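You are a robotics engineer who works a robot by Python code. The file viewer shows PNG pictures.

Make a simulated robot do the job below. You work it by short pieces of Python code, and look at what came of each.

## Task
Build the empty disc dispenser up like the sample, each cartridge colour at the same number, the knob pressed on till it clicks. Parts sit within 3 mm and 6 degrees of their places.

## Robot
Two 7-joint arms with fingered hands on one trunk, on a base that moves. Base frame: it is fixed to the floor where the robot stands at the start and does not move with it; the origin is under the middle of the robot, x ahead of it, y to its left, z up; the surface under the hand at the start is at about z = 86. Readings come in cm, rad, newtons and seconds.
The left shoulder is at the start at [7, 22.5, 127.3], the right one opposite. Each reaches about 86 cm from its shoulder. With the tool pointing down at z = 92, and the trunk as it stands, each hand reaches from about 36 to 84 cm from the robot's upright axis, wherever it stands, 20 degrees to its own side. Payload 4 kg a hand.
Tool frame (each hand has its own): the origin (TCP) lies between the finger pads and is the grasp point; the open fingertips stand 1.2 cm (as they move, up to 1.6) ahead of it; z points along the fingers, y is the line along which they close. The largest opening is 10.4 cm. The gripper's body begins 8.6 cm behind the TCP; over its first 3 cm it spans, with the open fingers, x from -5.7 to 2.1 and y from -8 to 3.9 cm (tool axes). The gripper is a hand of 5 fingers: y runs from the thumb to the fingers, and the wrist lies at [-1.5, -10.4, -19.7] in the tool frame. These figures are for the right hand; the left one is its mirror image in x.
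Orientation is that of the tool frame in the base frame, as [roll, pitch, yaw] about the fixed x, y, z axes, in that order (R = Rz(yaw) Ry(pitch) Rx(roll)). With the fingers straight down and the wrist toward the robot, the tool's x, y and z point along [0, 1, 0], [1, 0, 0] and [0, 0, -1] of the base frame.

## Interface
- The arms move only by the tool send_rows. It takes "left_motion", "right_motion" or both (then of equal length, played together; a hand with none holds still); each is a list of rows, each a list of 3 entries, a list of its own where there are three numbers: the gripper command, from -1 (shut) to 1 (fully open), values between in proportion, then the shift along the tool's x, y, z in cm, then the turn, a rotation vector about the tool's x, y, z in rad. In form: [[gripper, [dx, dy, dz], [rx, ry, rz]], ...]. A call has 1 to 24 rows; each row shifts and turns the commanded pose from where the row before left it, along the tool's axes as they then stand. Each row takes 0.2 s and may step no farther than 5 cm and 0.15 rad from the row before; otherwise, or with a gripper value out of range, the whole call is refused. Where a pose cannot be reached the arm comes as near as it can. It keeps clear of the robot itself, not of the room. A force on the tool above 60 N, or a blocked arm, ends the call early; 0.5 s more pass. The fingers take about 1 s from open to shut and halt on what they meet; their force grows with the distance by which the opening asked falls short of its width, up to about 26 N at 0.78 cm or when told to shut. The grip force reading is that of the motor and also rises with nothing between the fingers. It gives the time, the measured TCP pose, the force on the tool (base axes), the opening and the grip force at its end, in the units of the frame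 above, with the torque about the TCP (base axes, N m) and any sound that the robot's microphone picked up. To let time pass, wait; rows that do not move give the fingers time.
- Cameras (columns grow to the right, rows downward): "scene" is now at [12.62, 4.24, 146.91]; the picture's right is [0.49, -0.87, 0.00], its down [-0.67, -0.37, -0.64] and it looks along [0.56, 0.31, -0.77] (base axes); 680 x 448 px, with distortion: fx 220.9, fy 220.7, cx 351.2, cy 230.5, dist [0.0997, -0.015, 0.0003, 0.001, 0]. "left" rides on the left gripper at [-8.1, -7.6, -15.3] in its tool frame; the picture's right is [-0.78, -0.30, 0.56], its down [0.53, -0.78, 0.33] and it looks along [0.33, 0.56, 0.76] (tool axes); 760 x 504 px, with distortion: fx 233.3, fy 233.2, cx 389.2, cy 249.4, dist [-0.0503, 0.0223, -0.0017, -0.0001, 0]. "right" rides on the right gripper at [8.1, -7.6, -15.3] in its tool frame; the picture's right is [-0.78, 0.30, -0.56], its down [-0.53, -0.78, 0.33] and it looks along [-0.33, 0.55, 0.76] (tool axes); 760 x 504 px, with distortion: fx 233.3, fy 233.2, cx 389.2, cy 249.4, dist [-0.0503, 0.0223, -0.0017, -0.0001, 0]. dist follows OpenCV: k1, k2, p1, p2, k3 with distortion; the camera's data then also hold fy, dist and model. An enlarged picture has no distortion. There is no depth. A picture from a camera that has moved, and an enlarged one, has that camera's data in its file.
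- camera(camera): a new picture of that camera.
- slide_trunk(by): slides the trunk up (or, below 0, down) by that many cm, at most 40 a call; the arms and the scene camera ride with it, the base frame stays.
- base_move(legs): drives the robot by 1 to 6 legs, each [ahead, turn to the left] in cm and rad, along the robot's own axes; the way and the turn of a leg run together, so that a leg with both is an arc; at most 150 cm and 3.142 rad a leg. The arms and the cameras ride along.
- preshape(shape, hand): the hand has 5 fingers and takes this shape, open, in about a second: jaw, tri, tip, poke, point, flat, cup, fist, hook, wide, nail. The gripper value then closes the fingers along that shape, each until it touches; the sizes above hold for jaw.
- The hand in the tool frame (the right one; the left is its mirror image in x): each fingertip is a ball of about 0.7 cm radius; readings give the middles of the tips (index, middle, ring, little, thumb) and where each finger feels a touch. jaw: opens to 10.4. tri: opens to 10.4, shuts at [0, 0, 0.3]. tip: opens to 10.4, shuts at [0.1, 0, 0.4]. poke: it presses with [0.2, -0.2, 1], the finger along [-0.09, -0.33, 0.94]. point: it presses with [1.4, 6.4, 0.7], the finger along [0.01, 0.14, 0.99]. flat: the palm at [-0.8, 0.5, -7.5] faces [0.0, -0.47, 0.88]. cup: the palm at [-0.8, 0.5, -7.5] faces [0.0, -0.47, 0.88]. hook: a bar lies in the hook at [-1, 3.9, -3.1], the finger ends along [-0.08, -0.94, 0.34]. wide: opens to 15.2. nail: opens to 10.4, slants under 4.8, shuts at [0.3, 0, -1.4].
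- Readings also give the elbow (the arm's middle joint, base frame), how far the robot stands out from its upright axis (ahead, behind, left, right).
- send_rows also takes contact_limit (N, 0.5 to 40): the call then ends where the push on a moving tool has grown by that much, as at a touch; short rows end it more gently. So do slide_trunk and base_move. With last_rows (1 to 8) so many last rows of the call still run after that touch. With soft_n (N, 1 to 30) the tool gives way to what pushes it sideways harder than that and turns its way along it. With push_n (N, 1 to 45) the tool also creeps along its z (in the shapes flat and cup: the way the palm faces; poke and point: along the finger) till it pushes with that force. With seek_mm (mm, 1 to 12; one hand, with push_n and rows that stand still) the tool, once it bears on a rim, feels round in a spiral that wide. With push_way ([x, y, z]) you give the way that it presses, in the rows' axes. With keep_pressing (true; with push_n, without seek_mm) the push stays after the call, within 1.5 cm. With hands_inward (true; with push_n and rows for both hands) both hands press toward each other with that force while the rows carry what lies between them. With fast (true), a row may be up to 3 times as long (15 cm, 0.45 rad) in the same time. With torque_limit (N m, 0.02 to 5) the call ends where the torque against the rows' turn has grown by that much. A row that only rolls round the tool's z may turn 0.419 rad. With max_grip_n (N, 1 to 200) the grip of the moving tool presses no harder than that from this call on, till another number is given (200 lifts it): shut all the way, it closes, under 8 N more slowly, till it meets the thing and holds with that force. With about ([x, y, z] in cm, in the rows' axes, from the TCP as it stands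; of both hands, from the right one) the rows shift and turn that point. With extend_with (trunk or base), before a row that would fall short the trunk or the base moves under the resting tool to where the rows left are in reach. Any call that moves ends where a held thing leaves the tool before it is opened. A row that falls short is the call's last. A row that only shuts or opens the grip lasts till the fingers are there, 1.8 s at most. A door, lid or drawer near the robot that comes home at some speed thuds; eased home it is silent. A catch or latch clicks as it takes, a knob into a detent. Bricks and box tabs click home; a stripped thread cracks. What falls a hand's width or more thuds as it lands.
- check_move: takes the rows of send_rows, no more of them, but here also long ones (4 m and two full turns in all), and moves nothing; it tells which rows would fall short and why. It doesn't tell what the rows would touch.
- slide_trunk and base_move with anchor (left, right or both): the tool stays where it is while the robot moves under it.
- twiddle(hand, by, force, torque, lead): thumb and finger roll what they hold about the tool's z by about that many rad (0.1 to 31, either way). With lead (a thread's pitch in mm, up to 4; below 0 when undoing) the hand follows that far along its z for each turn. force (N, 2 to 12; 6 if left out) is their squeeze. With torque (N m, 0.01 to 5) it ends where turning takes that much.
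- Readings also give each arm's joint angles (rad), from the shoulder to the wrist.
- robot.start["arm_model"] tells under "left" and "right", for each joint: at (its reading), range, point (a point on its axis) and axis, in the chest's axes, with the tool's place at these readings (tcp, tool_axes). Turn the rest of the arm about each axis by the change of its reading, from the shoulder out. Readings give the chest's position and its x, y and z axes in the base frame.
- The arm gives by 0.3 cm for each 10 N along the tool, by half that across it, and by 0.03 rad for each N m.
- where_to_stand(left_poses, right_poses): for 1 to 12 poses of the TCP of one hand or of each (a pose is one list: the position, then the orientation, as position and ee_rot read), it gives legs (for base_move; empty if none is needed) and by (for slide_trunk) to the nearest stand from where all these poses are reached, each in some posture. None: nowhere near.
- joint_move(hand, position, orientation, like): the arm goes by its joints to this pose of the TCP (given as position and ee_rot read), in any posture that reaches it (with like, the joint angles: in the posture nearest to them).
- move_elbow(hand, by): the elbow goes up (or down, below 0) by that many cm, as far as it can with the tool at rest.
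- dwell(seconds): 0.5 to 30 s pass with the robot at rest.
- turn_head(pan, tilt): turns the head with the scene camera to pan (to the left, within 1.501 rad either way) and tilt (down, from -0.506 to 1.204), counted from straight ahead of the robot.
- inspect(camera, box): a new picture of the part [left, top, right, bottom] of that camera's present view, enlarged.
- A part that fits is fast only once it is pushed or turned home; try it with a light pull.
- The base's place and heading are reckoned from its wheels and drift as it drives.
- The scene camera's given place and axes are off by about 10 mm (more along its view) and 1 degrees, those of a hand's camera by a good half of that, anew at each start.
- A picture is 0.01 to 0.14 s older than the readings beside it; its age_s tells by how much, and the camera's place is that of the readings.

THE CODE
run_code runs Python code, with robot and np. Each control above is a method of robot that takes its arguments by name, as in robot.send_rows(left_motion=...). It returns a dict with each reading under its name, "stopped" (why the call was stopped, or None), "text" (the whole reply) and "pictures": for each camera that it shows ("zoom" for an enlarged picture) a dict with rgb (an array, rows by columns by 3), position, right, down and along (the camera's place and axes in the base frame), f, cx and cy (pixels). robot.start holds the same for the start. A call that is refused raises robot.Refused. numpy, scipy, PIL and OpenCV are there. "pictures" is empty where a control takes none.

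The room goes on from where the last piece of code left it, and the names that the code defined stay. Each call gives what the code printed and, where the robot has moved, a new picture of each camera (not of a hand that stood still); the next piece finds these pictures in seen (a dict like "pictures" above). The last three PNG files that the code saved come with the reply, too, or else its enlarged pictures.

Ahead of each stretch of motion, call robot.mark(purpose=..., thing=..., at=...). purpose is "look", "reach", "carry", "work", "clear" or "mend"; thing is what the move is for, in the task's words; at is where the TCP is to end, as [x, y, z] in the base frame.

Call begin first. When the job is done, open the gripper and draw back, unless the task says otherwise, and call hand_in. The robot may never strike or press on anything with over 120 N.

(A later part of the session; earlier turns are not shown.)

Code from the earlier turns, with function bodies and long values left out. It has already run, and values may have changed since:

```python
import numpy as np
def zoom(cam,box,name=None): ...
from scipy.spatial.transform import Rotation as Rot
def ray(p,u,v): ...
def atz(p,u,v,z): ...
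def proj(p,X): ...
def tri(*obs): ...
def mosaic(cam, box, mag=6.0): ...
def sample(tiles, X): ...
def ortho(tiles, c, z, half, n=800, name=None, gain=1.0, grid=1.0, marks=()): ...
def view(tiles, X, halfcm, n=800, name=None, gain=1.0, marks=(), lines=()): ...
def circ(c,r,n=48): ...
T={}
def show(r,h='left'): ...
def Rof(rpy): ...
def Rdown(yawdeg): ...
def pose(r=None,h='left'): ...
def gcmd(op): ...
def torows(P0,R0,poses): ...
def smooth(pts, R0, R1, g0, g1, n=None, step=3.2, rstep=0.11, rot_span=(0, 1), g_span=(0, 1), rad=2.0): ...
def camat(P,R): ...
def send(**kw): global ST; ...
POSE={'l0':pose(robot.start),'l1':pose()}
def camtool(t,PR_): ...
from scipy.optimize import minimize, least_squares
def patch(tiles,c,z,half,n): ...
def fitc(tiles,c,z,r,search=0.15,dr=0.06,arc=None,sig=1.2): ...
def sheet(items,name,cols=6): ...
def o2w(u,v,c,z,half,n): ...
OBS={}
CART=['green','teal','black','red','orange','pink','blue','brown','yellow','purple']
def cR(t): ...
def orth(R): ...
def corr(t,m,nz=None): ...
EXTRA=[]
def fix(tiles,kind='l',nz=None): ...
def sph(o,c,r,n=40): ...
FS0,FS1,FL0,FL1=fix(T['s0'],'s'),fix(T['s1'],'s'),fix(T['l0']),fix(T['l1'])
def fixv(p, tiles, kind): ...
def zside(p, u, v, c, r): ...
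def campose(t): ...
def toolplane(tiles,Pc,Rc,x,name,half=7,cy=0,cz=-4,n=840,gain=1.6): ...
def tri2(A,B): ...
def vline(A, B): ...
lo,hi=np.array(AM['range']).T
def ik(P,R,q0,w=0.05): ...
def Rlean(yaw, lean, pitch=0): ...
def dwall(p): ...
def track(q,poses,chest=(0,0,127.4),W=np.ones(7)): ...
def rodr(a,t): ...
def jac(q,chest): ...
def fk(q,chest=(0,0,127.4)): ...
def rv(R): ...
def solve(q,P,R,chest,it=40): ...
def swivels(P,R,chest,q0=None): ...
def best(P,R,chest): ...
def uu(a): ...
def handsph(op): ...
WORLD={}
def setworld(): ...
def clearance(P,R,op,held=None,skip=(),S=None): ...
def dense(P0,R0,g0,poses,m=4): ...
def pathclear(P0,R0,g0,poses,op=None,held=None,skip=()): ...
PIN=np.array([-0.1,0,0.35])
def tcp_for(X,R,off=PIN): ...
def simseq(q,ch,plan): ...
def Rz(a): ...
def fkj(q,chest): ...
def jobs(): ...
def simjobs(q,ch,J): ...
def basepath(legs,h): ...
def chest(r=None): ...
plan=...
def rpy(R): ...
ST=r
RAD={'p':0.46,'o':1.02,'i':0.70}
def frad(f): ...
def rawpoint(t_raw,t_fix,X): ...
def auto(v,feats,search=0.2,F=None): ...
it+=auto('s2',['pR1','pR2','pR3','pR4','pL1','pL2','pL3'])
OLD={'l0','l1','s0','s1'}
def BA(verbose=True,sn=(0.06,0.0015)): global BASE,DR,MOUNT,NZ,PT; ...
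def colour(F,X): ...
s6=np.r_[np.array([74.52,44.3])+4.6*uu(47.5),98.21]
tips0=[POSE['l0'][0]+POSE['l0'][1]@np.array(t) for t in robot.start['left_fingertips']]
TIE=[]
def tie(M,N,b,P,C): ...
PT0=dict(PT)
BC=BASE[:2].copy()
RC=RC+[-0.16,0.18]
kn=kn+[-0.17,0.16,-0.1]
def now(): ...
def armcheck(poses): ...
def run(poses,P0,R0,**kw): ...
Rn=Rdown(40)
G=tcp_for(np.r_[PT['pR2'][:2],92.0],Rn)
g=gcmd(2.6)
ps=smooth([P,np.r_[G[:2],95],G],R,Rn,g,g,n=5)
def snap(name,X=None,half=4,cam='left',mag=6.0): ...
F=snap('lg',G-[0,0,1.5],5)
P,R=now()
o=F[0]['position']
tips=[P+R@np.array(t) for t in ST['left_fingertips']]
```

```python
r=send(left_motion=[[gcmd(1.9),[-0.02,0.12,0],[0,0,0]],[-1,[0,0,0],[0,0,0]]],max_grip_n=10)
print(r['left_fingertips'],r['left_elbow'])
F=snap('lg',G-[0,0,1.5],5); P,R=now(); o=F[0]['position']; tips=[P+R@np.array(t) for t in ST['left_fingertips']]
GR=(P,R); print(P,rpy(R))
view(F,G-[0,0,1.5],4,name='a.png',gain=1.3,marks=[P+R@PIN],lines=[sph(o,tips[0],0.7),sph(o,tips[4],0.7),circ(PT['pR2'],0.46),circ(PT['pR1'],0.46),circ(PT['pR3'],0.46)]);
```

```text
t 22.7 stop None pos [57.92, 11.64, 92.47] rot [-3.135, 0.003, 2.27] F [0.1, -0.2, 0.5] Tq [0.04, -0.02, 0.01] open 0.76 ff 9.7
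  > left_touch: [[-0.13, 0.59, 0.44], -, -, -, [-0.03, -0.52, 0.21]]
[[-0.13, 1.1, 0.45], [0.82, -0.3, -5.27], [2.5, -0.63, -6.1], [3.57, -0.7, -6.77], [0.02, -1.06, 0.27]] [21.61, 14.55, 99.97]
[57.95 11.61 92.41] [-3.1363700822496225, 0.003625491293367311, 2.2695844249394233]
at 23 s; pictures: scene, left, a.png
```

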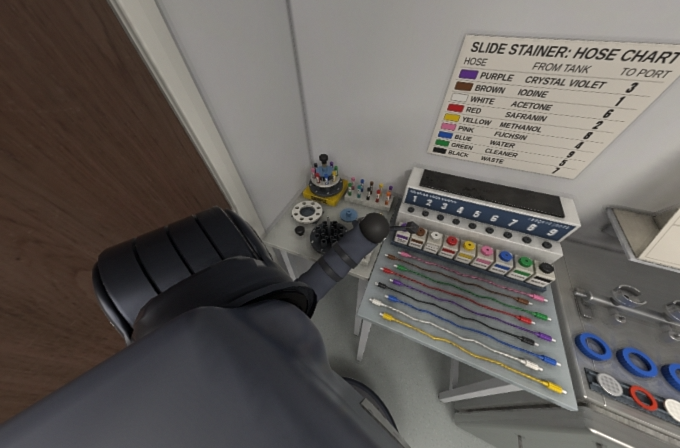

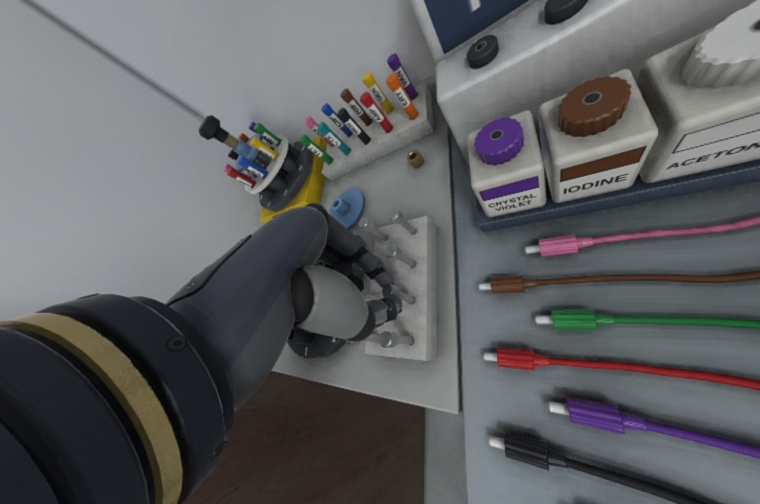

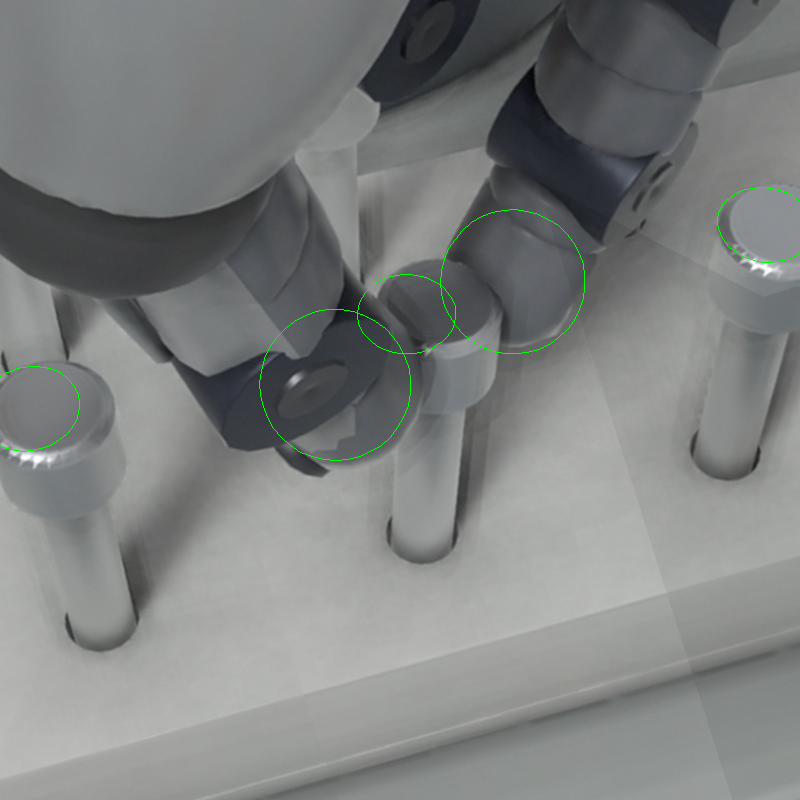

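```python
def rod(R,top,L,r,rhead=None):
    # spheres of an upright rod hanging from 'top' (tool frame), upright in the world for tool attitude R
    dn=R.T@np.array([0,0,-1.0]); return np.array([np.r_[top+dn*s,(rhead if rhead and s<1.1 else r)] for s in np.arange(r,L-r+1e-6,(L-2*r)/10)])
def pinheld(R): return rod(R,PIN+R.T@np.array([0,0,0.4]),6.0,0.31,0.6)
del WORLD['pR2']
P,R=now(); Rn=Rdown(40); E=tcp_for(np.r_[PT['i8'][:2],96.2],Rn)
ps=smooth([P,P+[0,0,7.3],(52.3,23.5,100.0),np.r_[E[:2],99.8],E],R,Rn,-1,-1,rad=3.5,step=3.0)
print(len(ps),pathclear(P,R,-1,ps,op=1.0,held=pinheld(Rn)),armcheck(ps)); print(np.array([p for p,_,_ in ps]))
```

```text
12 (0.57, 'i8', 46, (np.float64(52.6), np.float64(27.6), np.float64(96.6))) {'wall': 20.1, 'axis': 30.7, 'err': 0.0, 'lim': 0.15}
[[57.95 11.61 93.57]
 [57.95 11.61 95.27]
 [57.9  11.72 97.4 ]
 [57.3  12.98 99.32]
 [56.18 15.32 99.8 ]
 [54.99 17.83 99.86]
 [53.8  20.34 99.92]
 [52.83 22.82 99.96]
 [52.44 25.24 99.91]
 [52.57 27.23 99.31]
 [52.6  27.63 97.71]
 [52.6  27.63 96.55]]
at 23 s; pictures: none, as the robot has not moved
```

```python
robot.mark(purpose='carry',thing='pin',at=tcp_for(np.r_[PT['i8'][:2],94.55],Rn).tolist())
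r=run(ps,P,R); print(r['left_fingertips'],r['left_joint angles'])
F=snap('lp',np.r_[BC,91.5],8); P,R=now(); print(P,E,rpy(R))
view(F,np.r_[PT['i8'][:2],92],5,name='a.png',gain=1.6,n=900,lines=[circ(PT[f'i{j}'],0.7) for j in range(1,9)]+[circ(PT[f'o{j}'],1.02) for j in range(1,9)])
FS=snap('sp',np.r_[BC,92],9,'scene')
view(FS,np.r_[PT['i8'][:2],93],6,name='b.png',gain=1.6,n=700,lines=[circ(PT[f'i{j}'],0.7) for j in range(1,9)]);
```

```text
t 25.6 stop None pos [52.59, 27.69, 96.7] rot [3.141, -0.004, 2.27] F [-0.1, -0.6, -0.6] Tq [-0.03, 0.01, -0.01] open 0.93 ff 9.5
  > left_touch: [[-0.03, 0.67, 0.31], -, -, -, [-0.16, -0.56, 0.33]]
   elbow [16.28, 20.28, 101.86] wall 20.9
[[-0.13, 1.1, 0.45], [0.69, -0.23, -5.87], [2.52, -0.35, -6.51], [3.72, -0.59, -7.04], [-0.15, -1.03, 0.27]] [-0.225, 0.33, 0.534, 2.203, 0.082, -1.581, 0.559]
[52.6  27.59 96.58] [52.6  27.63 96.55] [3.1398286206813566, -0.0026506645383266303, 2.269596546148481]
at 26 s; pictures: scene, left, a.png, b.png
```

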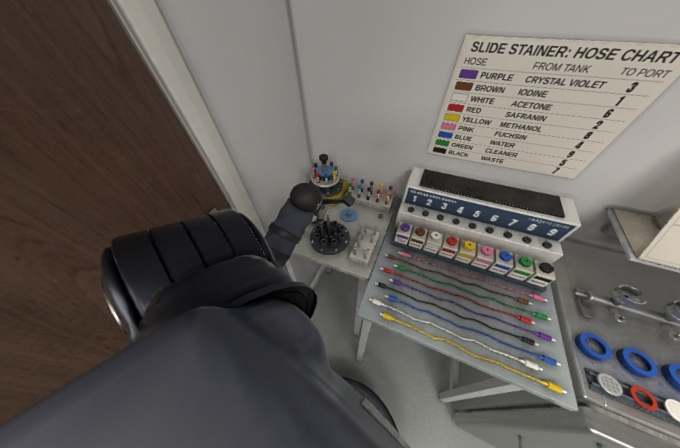

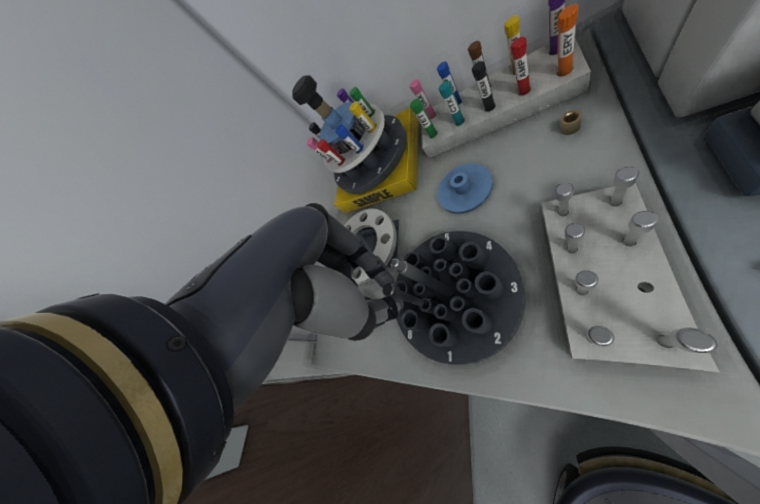

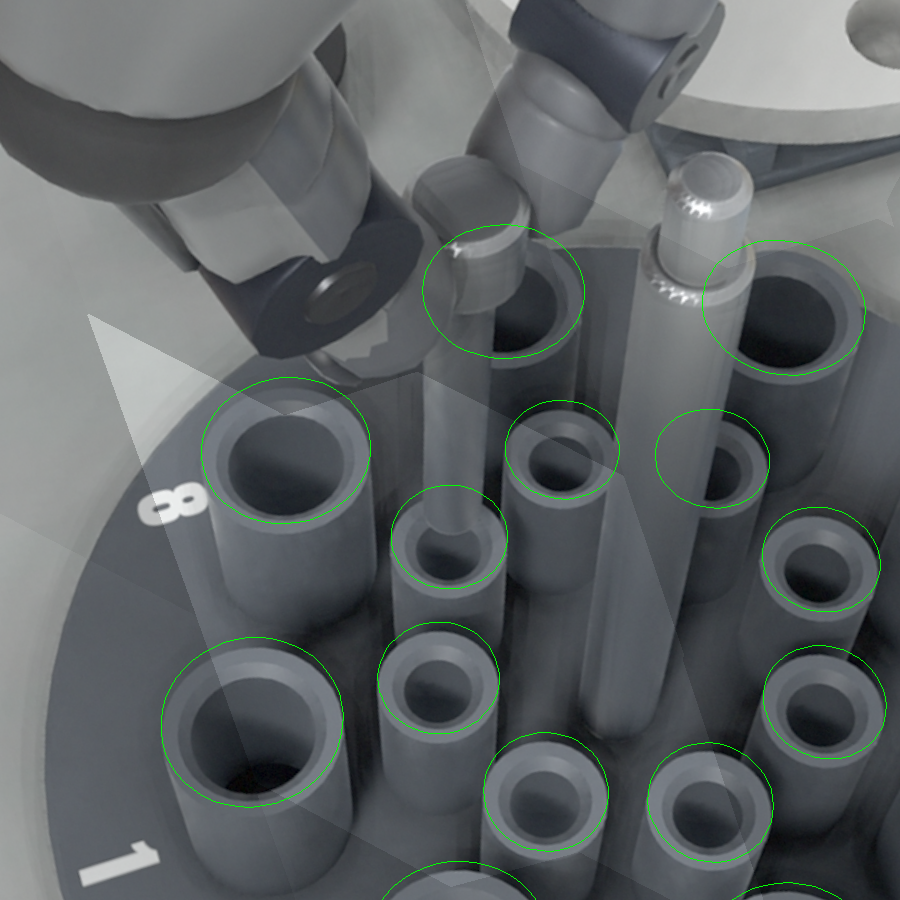

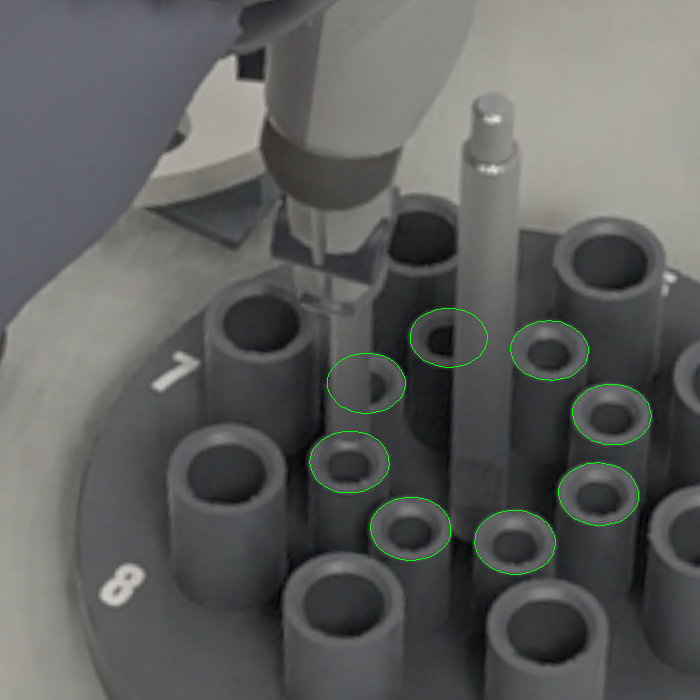

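```python
P,R=now()
for z in (94.9,94.3,93.7): print(z,clearance(np.r_[P[:2],z],R,2.0))
ps=[(P+[-0.03*t,0,-2.85*t],R,-1) for t in (0.15,0.3,0.5,0.7,0.88,1)]
r=run(ps,P,R,contact_limit=4)
F=snap('lp',np.r_[BC,91.5],8); P,R=now(); print(P)
view(F,np.r_[PT['i8'][:2],92],5,name='a.png',gain=1.6,n=700);
```

```text
94.9 (1.21, 'shaft', 0)
94.3 (1.21, 'shaft', 0)
93.7 (1.21, 'shaft', 0)
t 27.2 stop None pos [52.31, 27.65, 93.93] rot [3.141, -0.004, 2.27] F [-0.4, -0.6, -0.2] Tq [-0.01, 0.0, 0.0] open 0.93 ff 9.4
  > left_touch: [[-0.15, 0.74, 0.28], -, -, -, [-0.13, -0.43, 0.35]]
   elbow [14.88, 19.48, 101.43] wall 21.3
[52.39 27.64 93.79]
at 27 s; pictures: scene, left, a.png
```

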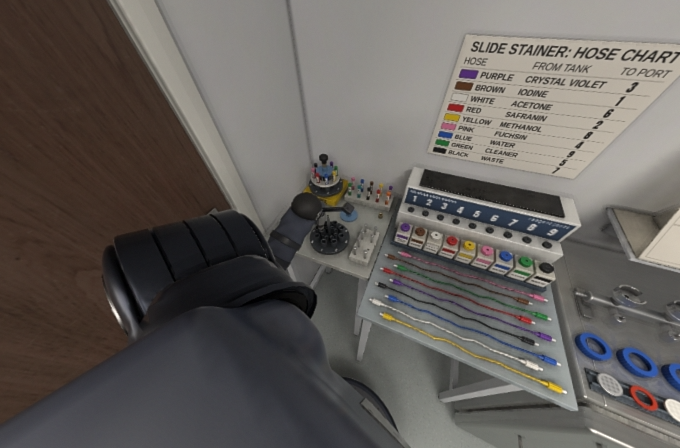

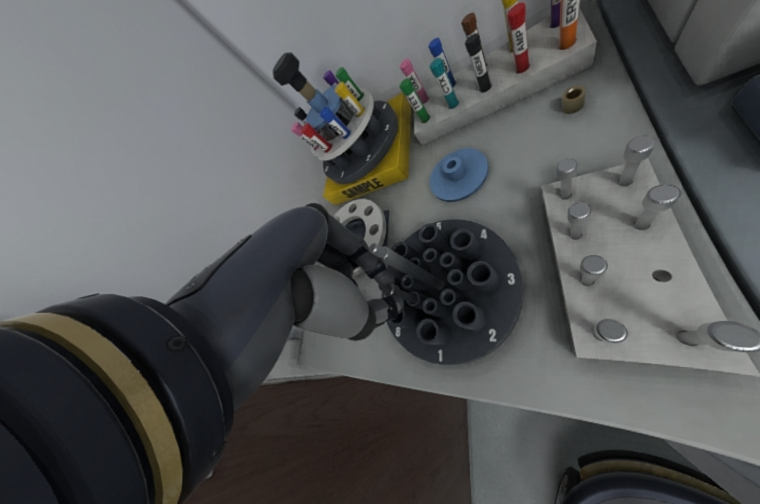

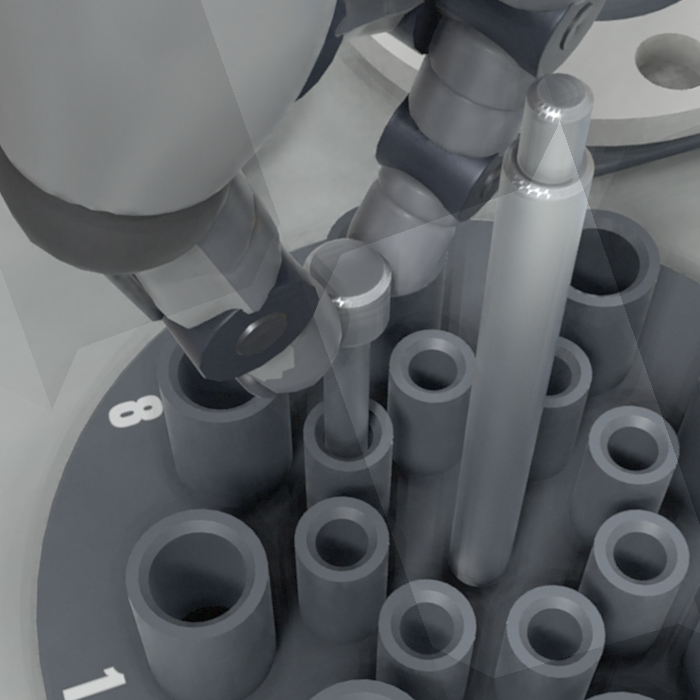

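```python
def refine(F,feats,search=0.22,verbose=True):
    o=F[0]['position']; obs=[]
    for f in feats:
        X,r,I=fitc(F,PT[f],PT[f][2],frad(f),search=search,dr=0.0); d=X-o; obs.append((f,d/np.linalg.norm(d)))
    fn=lambda x:np.r_[np.concatenate([np.cross(d,PT[f]-o-x)/0.02 for f,d in obs]),x/0.1]
    s=min((least_squares(fn,x0,loss='cauchy') for x0 in [np.zeros(3)]+[np.cross(np.cross(d,PT[f]-o),d) for f,d in obs]),key=lambda s:s.cost)
    if verbose: print('cam shift',s.x,{f:round(float(np.linalg.norm(np.cross(d,PT[f]-o-s.x))),2) for f,d in obs})
    return [dict(t,position=o+s.x) for t in F],s.x
def travel(G,Rn,op,zt=100.4,rise=None,via=(),rad=3.5,step=3.2,op0=2.0,down=3.0,skip=(),go=True,first=True):
    # let go, rise, cross over and come down on G with the fingers open
    P,R=now(); g0=gcmd(op0)
    pts=[P,np.r_[P[:2],zt]]+[np.array(v,float) for v in via]+[np.r_[G[:2],max(zt-1.5,G[2]+down)],G]
    Ls=np.cumsum([0]+[np.linalg.norm(b-a) for a,b in zip(pts[:-1],pts[1:])]); sp=((Ls[1]-1.5)/Ls[-1],(Ls[-2]+1.0)/Ls[-1])
    ps=([(P,R,g0)] if first else [])+smooth(pts,R,Rn,g0,gcmd(op),rad=rad,step=step,rot_span=sp,g_span=sp)
    c=pathclear(P,R,g0,ps,skip=skip); a=armcheck(ps); print(len(ps),'clear',c[:3],np.array(c[3]),a)
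    if not go: return ps
    assert c[0]>0.12 and a['wall']>10 and a['err']<0.3
    return run(ps,P,R)
def lookgrip(f,G,name='a.png',r=0.46):
    F=snap('lg',G-[0,0,1.0],5); P,R=now(); o=F[0]['position']; tips=[P+R@np.array(t) for t in ST['left_fingertips']]
    print('at',P,'want',G,'diff(tool)',R.T@(G-P),'rot',Rot.from_matrix(R.T@Rn).as_rotvec()*1000)
    return view(F,P+R@PIN,3.5,n=700,name=name,gain=1.4,marks=[P+R@PIN],lines=[sph(o,tips[0],0.7),sph(o,tips[4],0.7),circ(PT[f],r)])
pin,s,yaw,lean=plan[1]; Rn=Rlean(yaw,lean); G=tcp_for(np.r_[PT[pin][:2],92.0],Rn)
robot.mark(purpose='reach',thing='pin',at=G.tolist())
r=travel(G,Rn,2.3,via=[(53,22,100.4)])
WORLD['pin8']=(*PT['i8'][:2],0.6,86,93.65)
lookgrip(pin,G)
FS=snap('sp',np.r_[BC,92],9,'scene'); view(FS,np.r_[BC,92],7,name='b.png',gain=1.6,n=600,lines=[circ(np.r_[PT['i8'][:2],93.6],0.5)]);
```

```text
12 clear (-0.04, 'pL3', 2) [56.9 15.  92.4] {'wall': 20.5, 'axis': 33.0, 'err': 0.0, 'lim': 0.09}
Traceback (most recent call last):
  File "code40", line 26, in <module>
    r=travel(G,Rn,2.3,via=[(53,22,100.4)])
  File "code40", line 18, in travel
    assert c[0]>0.12 and a['wall']>10 and a['err']<0.3
           ^^^^^^^^^^^^^^^^^^^^^^^^^^^^^^^^^^^^^^^^^^^
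AssertionError
at 27 s; pictures: none, as the robot has not moved
```

```python
import itertools
socks=[(4,30,-18),(7,10,0),(3,0,-18),(6,-10,0),(2,-30,-20),(5,-45,0),(1,-55,-20)]
left=[f for f in WORLD if f[0]=='p' and f[1] in 'LR']
CL={}
for s,yaw,lean in socks:
    R_=Rlean(yaw,lean)
    for p in left:
        G_=tcp_for(np.r_[PT[p][:2],92.0],R_)
        for o_ in left:
            if o_!=p: CL[s,p,o_]=clearance(G_,R_,2.3,skip=[k for k in WORLD if k!=o_]+['wall','back','table'])[0]
def score(perm): 
    v=[min([1.2]+[CL[socks[i][0],p,o_] for o_ in perm[i+1:]]) for i,p in enumerate(perm)]; return (min(v),sum(v))
perm=max(itertools.permutations(left),key=score); print(perm,score(perm))
plan=[('pR2',8,40,0)]+[(p,*s) for p,s in zip(perm,socks)]
pin,s,yaw,lean=plan[1]; Rn=Rlean(yaw,lean); G=tcp_for(np.r_[PT[pin][:2],92.0],Rn)
robot.mark(purpose='reach',thing='pin',at=G.tolist())
r=travel(G,Rn,2.3,via=[(52.5,22,100.4)] if G[0]<58 else [(54,22.5,101)])
WORLD['pin8']=(*PT['i8'][:2],0.6,86,93.65)
lookgrip(pin,G)
FS=snap('sp',np.r_[BC,92],9,'scene'); view(FS,np.r_[BC,92],7,name='b.png',gain=1.6,n=600,lines=[circ(np.r_[PT['i8'][:2],93.6],0.5)]);
```

```text
('pR4', 'pR1', 'pR3', 'pL4', 'pL1', 'pL2', 'pL3') (0.45, 6.9799999999999995)
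14 clear (0.45, 'pR3', 9) [64.8 13.4 92.4] {'wall': 20.5, 'axis': 33.0, 'err': 0.0, 'lim': 0.13}
t 31.9 stop None pos [64.58, 13.43, 92.26] rot [3.138, -0.315, 2.1] F [0.2, 0.9, -0.1] Tq [0.03, -0.02, -0.01] open 2.18 ff 0.2
   elbow [30.81, 16.24, 102.65] wall 28.5
at [64.59 13.42 92.22] want [64.78 13.37 92.36] diff(tool) [-0.09  0.14 -0.18] rot [ 1.64 -0.47  5.58]
at 32 s; pictures: scene, left, a.png, b.png
```

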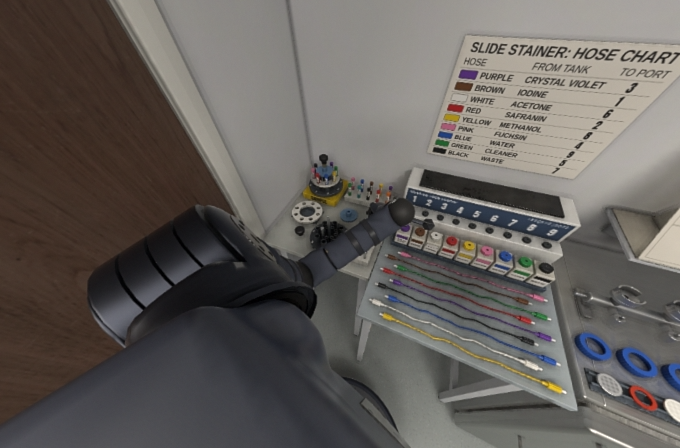

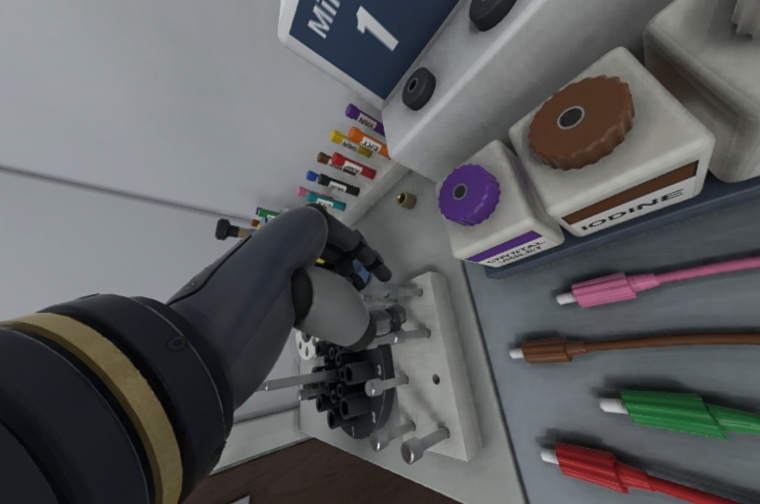

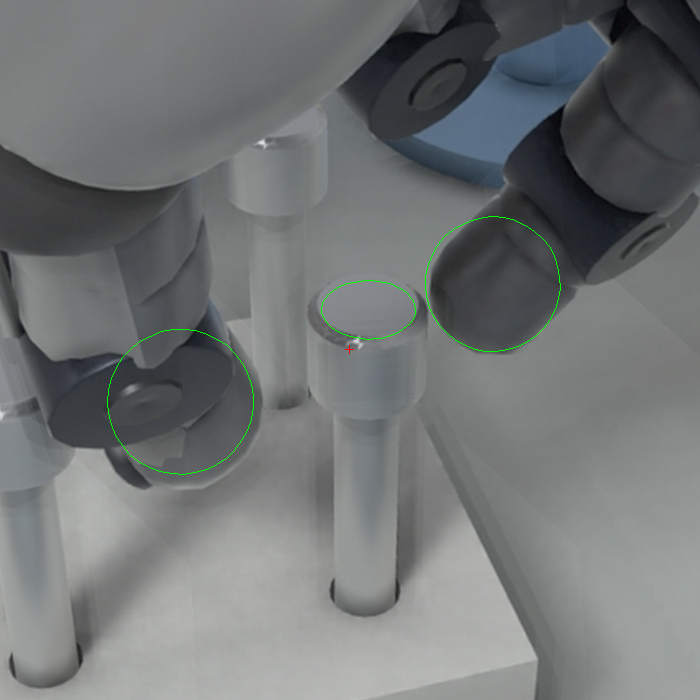

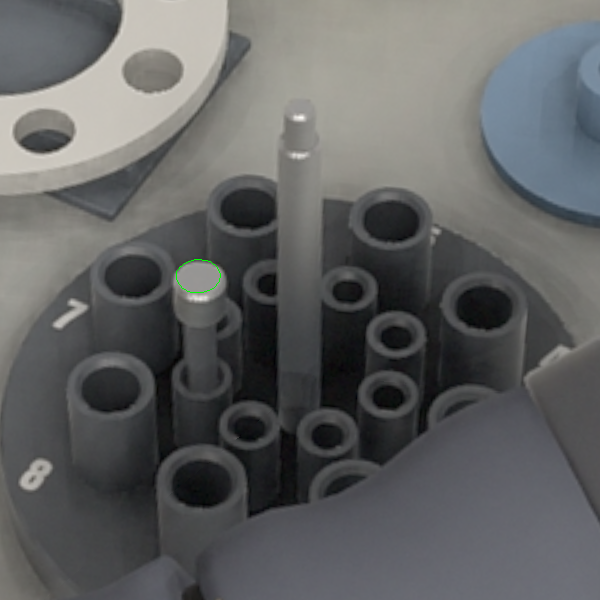

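```python
def grip(G,Rn,op=1.9,force=10,dtool=(0,0,0)):
    P,R=now(); r=send(left_motion=torows(P,R,[(G+R@np.array(dtool),Rn,gcmd(op))])+[[-1,[0,0,0],[0,0,0]]],max_grip_n=force); print('   tips',r['left_fingertips'][0],r['left_fingertips'][4]); return r
def carry(E,Rn,held,zt,via=(),op=1.0,rad=3.5,step=3.0,go=True,skip=(),zend=None,minc=0.2):
    P,R=now()
    pts=[P,np.r_[P[:2],zt]]+[np.array(v,float) for v in via]+[np.r_[E[:2],zend or zt],E]
    Ls=np.cumsum([0]+[np.linalg.norm(b-a) for a,b in zip(pts[:-1],pts[1:])]); sp=((Ls[1]-1.5)/Ls[-1],(Ls[-2]+1.0)/Ls[-1])
    ps=smooth(pts,R,Rn,-1,-1,rad=rad,step=step,rot_span=sp)
    c=pathclear(P,R,-1,ps,op=op,held=held,skip=skip); a=armcheck(ps); print(len(ps),'clear',c[:3],np.array(c[3]),a)
    if not go: return ps
    assert c[0]>minc and a['wall']>10 and a['err']<0.3
    return run(ps,P,R)
def visible(f,o,P,R,op=1.0):
    # is the rim of f free from hand, shaft and standing parts, seen from o
    X=PT[f]; S=handsph(op)[:-1]; C=S[:,:3]@R.T+P; d=o-X; Ld=np.linalg.norm(d); d=d/Ld
    t=np.clip((C-X)@d,0,Ld); 
    if (np.linalg.norm(C-X-t[:,None]*d,axis=1)-S[:,3]).min()<0.3: return False
    for k,(x,y,rr,z0,z1) in WORLD.items():
        if z1>X[2]+1 and k!=f and rr<3:
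            for s in np.linspace(0,(z1-X[2])/d[2],12):
                if np.hypot(*(X+s*d)[:2]-[x,y])<rr+0.15: return False
    return True
def lookput(f,L,r,name='a.png',scene=True,feats=None,half=3.0):
    global FP,VP,VS,FS
    F=snap('lp',np.r_[BC,91.5],8); P,R=now(); o=F[0]['position']
    fs=[g for g in (feats or [f'{a}{j}' for a in 'oi' for j in range(1,9)]) if g!=f and visible(g,o,P,R)][:8]
    FP,sh=refine(F,fs); Pc=campose(T['lp'][0])[0]+sh; print('tcp by picture',Pc,'now',P)
    zt=(Pc+R@PIN)[2]+0.4-L; c=PT[f]; o=FP[0]['position']
    def ideal(o):
        e=np.cross(c-o,[0,0,1]); e/=np.linalg.norm(e)
        return [circ(np.r_[c[:2],zt+0.08],r),circ(c,frad(f))]+[np.array([np.r_[c[:2],zt+0.08]+sg*r*e,np.r_[c[:2],zt+L-1.1]+sg*r*e]) for sg in (-1,1)]
    VP=view(FP,np.r_[c[:2],zt+L*0.4],half,n=720,name=name,gain=1.7,lines=ideal(o)); print('tip z',round(zt,2),'px/cm',720/2/half,'right',VP['right'])
    if scene:
        FS=snap('sp',np.r_[BC,92],9,'scene'); VS=view(FS,np.r_[c[:2],zt+L*0.4],half*1.5,name='b.png',gain=1.7,n=540,lines=ideal(FS[0]['position']))
def dopin(k,via=(),zt=100.0,dtool=(0,0,0)):
    global Rn,E
    pin,s,yaw,lean=plan[k]; Rn=Rlean(yaw,lean); G=tcp_for(np.r_[PT[pin][:2],92.0],Rn); WORLD.pop(pin,None)
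    E=tcp_for(np.r_[PT[f'i{s}'][:2],96.15],Rn)
    carry(E,Rn,pinheld(Rn),zt,via,go=False)
    r=grip(G,Rn,dtool=dtool); assert r['left_opening']>0.6 and r['left_finger_force']>6
    robot.mark(purpose='carry',thing='pin',at=(E-[0,0,1.6]).tolist())
    carry(E,Rn,pinheld(Rn),zt,via); lookput(f'i{s}',6.0,0.31)
dopin(1,zt=100.2)
```

```text
11 clear (0.52, 'i4', 46) [56.8 25.1 96.5] {'wall': 19.3, 'axis': 37.2, 'err': 0.0, 'lim': 0.11}
t 33.0 stop None pos [64.87, 13.41, 92.5] rot [-3.135, -0.314, 2.088] F [0.3, 0.1, 0.9] Tq [0.01, -0.02, -0.01] open 0.65 ff 7.9
  > left_touch: [[-0.09, 0.52, 0.45], -, -, -, [-0.09, -0.61, 0.29]]
   tips [-0.07, 1.09, 0.46] [0.02, -1.34, 0.36]
11 clear (0.52, 'i4', 46) [56.8 25.1 96.5] {'wall': 19.4, 'axis': 37.4, 'err': 0.0, 'lim': 0.11}
t 36.2 stop None pos [56.9, 25.24, 96.69] rot [3.138, -0.313, 2.098] F [0.1, -0.6, -1.4] Tq [0.01, 0.0, 0.0] open 0.88 ff 4.3
  > left_touch: [[-0.13, 0.54, 0.27], -, -, -, [-0.14, -0.74, 0.33]]
   elbow [22.62, 23.57, 103.12] wall 19.4
cam shift [ 0.07 -0.08  0.01] {'o1': 0.0, 'o2': 0.01, 'o3': 0.0, 'o4': 0.0, 'o5': 0.0, 'o6': 0.0, 'o8': 0.01, 'i1': 0.0}
tcp by picture [56.91 25.12 96.58] now [56.86 25.22 96.62]
tip z 90.62 px/cm 120.0 right [ 1.   -0.03  0.  ]
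at 36 s; pictures: scene, left, a.png, b.png
```

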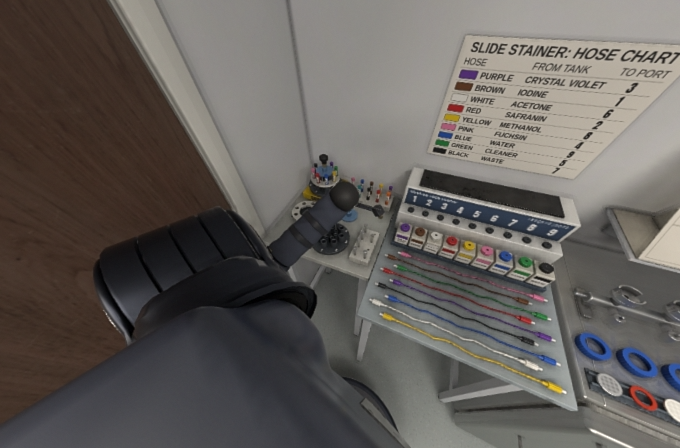

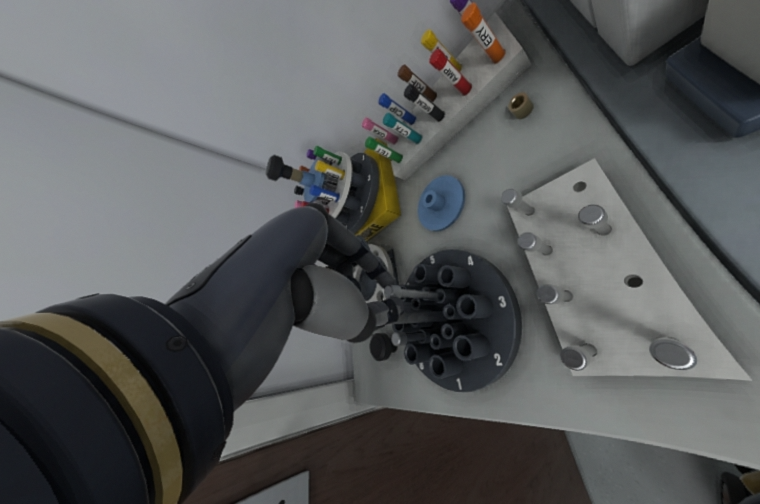

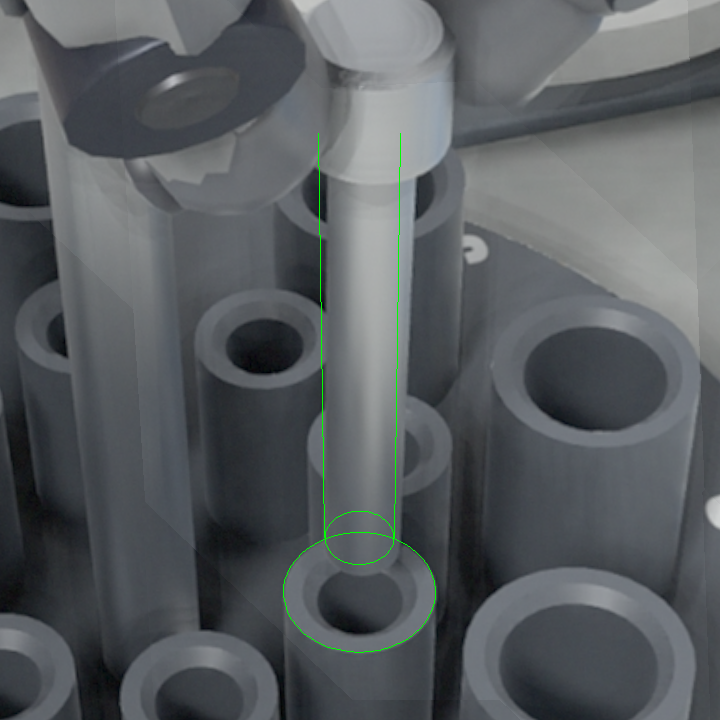

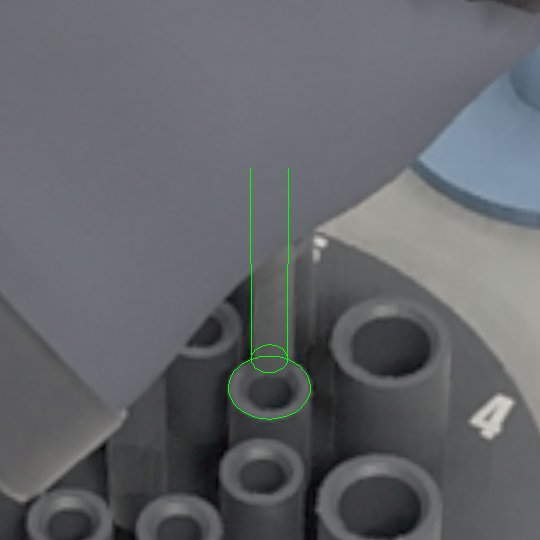

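```python
def insert(zfull,dxy=(0,0),op=2.0,minc=0.35,limit=4,skip=(),zmax=None):
    P,R=now(); z=zfull
    while clearance(np.r_[P[:2]+dxy,z],R,op,skip=skip)[0]<minc and z<P[2]-0.2: z+=0.05
    print('down to',round(z,2),clearance(np.r_[P[:2]+dxy,z],R,op,skip=skip)); assert zmax is None or z<=zmax
    d=P[2]-z; n=max(3,int(np.ceil(d/0.5)))
    ps=[(np.r_[P[:2]+dxy,P[2]-0.15],R,-1)]+[(np.r_[P[:2]+dxy,P[2]-0.15-(d-0.15)*i/n],R,-1) for i in range(1,n+1)]
    return run(ps,P,R,contact_limit=limit)
def nextpin(k,via=()):
    global Rn,G
    pin,s,yaw,lean=plan[k]; Rn=Rlean(yaw,lean); G=tcp_for(np.r_[PT[pin][:2],92.0],Rn)
    robot.mark(purpose='reach',thing='pin',at=G.tolist())
    travel(G,Rn,2.3,via=via,zt=100.6)
    sp=plan[k-1][1]; WORLD[f'pin{sp}']=(*PT[f'i{sp}'][:2],0.6,86,93.62)
    lookgrip(pin,G); lookbase()
def lookbase(name='b.png'):
    global FS
    FS=snap('sp',np.r_[BC,92],9,'scene'); view(FS,np.r_[BC,92],7,name=name,gain=1.6,n=600,lines=[circ((v[0],v[1],v[4]),0.5) for k,v in WORLD.items() if k[:3] in('pin','car') and k[-1].isdigit()])
r=insert(93.8,dxy=(-0.04,0.03),zmax=95.3)
if r['stopped'] is None: nextpin(2)
```

```text
down to 93.8 (0.39, 'stub', 20)
t 38.0 stop None pos [57.06, 25.16, 93.72] rot [3.138, -0.313, 2.098] F [0.6, -0.1, -1.0] Tq [0.02, -0.01, 0.0] open 0.76 ff 4.4
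  > left_touch: [[-0.01, 0.59, 0.37], -, -, -, [-0.21, -0.59, 0.3]]
   elbow [21.61, 22.77, 102.91] wall 19.9
12 clear (0.53, 'pR1', 8) [54.3 10.7 92.7] {'wall': 19.6, 'axis': 32.8, 'err': 0.0, 'lim': 0.18}
t 41.6 stop None pos [54.23, 10.47, 92.7] rot [-3.139, -0.006, 1.745] F [1.0, -0.7, 0.6] Tq [0.02, 0.02, -0.03] open 2.2 ff 0.1
   elbow [16.35, 19.42, 101.59] wall 21.8
at [54.31 10.52 92.59] want [54.33 10.72 92.35] diff(tool) [0.19 0.06 0.24] rot [-1.74 -5.78 -0.42]
at 42 s; pictures: scene, left, a.png, b.png
```

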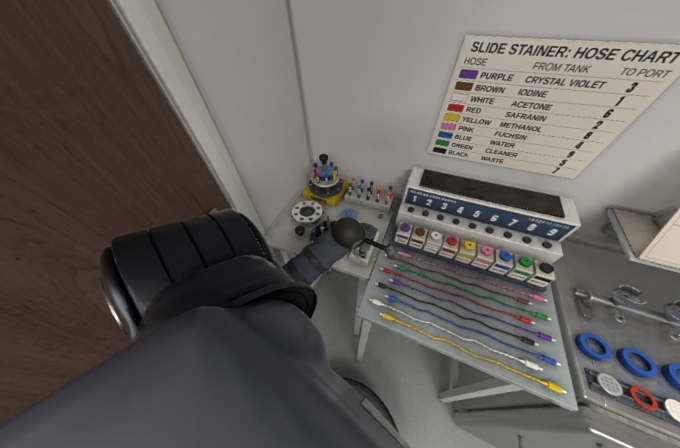

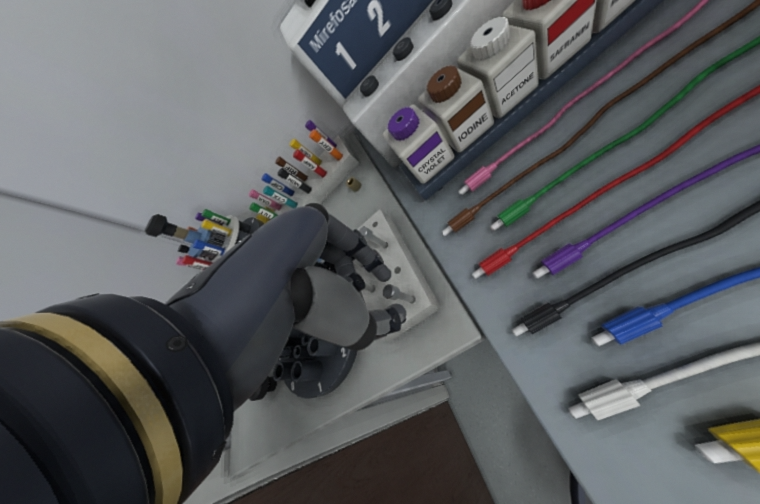

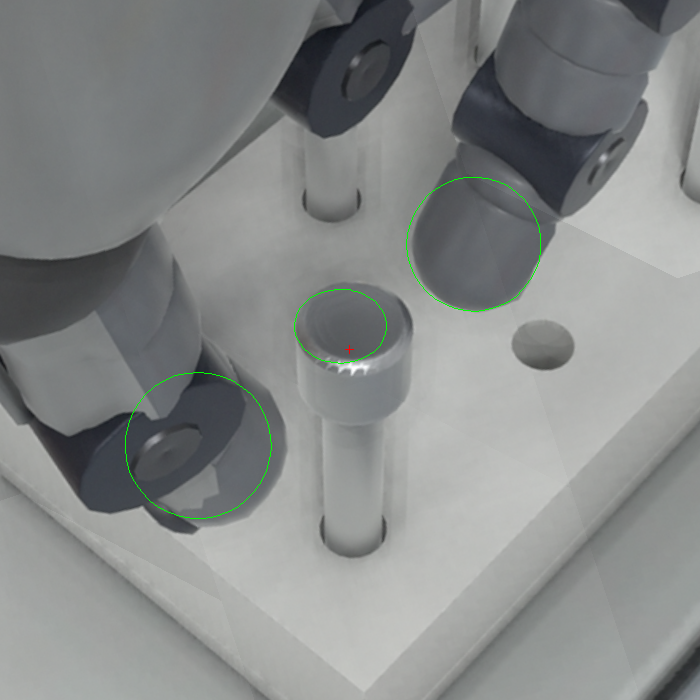

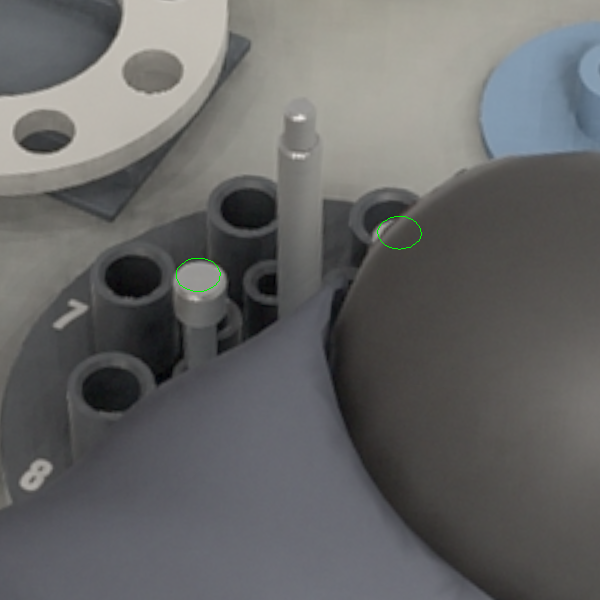

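```python
def lookgrip(f,G,name='a.png',r=0.46,half=3.5):
    global VG,PG
    F=snap('lg',G-[0,0,1.0],max(5,half*1.3)); P,R=campose(T['lg'][0]); PG=(P,R); o=F[0]['position']; tips=[P+R@np.array(t) for t in ST['left_fingertips']]
    print('at',P,pose()[0],'want',G,'diff(tool)',R.T@(G-P),'rot',Rot.from_matrix(R.T@Rn).as_rotvec()*1000)
    VG=view(F,P+R@PIN,half,n=700,name=name,gain=1.4,marks=[P+R@PIN],lines=[sph(o,tips[0],0.7),sph(o,tips[4],0.7),circ(PT[f],r)]); print('expected at px',proj(VG,PT[f])[0])
def gripat(f,uv,zg,Rn,op=1.9,force=10,wait=1):
    P,R=PG; X=atz(VG,uv[0],uv[1],PT[f][2]) if uv is not None else PT[f]; G=tcp_for(np.r_[X[:2],zg],Rn); print('seen offset',X-PT[f],'step',R.T@(G-P))
    r=send(left_motion=torows(P,R,[(G,Rn,gcmd(op))])+[[-1,[0,0,0],[0,0,0]]]*(1+wait),max_grip_n=force); print('   tips',r['left_fingertips'][0],r['left_fingertips'][4]); return r
def dopin(k,uv,via=(),zt=100.2):
    global Rn,E
    pin,s,yaw,lean=plan[k]; Rn=Rlean(yaw,lean); WORLD.pop(pin,None)
    E=tcp_for(np.r_[PT[f'i{s}'][:2],96.15],Rn)
    ps=carry(E,Rn,pinheld(Rn),zt,via,go=False); assert pathclear(*now(),-1,ps,op=1.0,held=pinheld(Rn))[0]>0.2
    r=gripat(pin,uv,92.0,Rn); assert r['left_opening']>0.55 and r['left_finger_force']>4
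    robot.mark(purpose='carry',thing='pin',at=(E-[0,0,1.6]).tolist())
    carry(E,Rn,pinheld(Rn),zt,via); lookput(f'i{s}',6.0,0.33)
VG=view(fix(T['lg']),(lambda P,R:P+R@PIN)(*now()),3.5,n=700); PG=campose(T['lg'][0])
dopin(2,(353,323),via=[(52.3,24,100.7)],zt=100.7)
```

```text
13 clear (0.52, 'i7', 46) [54.1 28.8 96.5] {'wall': 14.9, 'axis': 33.6, 'err': 0.0, 'lim': 0.14}
seen offset [ 0.12 -0.04  0.  ] step [0.11 0.11 0.17]
t 43.5 stop None pos [54.41, 10.73, 92.6] rot [3.141, 0.001, 1.746] F [-0.5, 0.1, 0.9] Tq [0.03, 0.03, -0.04] open 0.86 ff 10.3
  > left_touch: [[-0.13, 0.48, 0.49], -, -, -, [-0.15, -0.66, 0.26]]
   tips [-0.09, 0.93, 0.34] [0.01, -1.14, 0.31]
13 clear (0.52, 'i7', 46) [54.1 28.8 96.5] {'wall': 14.8, 'axis': 33.6, 'err': 0.0, 'lim': 0.14}
t 46.6 stop None pos [53.71, 29.16, 96.35] rot [3.141, 0.001, 1.744] F [0.1, 0.5, -0.6] Tq [-0.03, 0.02, 0.0] open 0.83 ff 9.8
  > left_touch: [[-0.24, 0.56, 0.34], -, -, -, [-0.17, -0.7, 0.27]]
   elbow [14.37, 25.54, 104.79] wall 15.3
cam shift [-0.09  0.03  0.03] {'o1': 0.01, 'o2': 0.01, 'o3': 0.0, 'o4': 0.0, 'o5': 0.0, 'o6': 0.01, 'o7': 0.22, 'o8': 0.01}
tcp by picture [53.78 29.16 96.29] now [53.81 29.14 96.3 ]
tip z 90.34 px/cm 120.0 right [ 0.8 -0.6  0. ]
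at 47 s; pictures: scene, left, a.png, b.png
```

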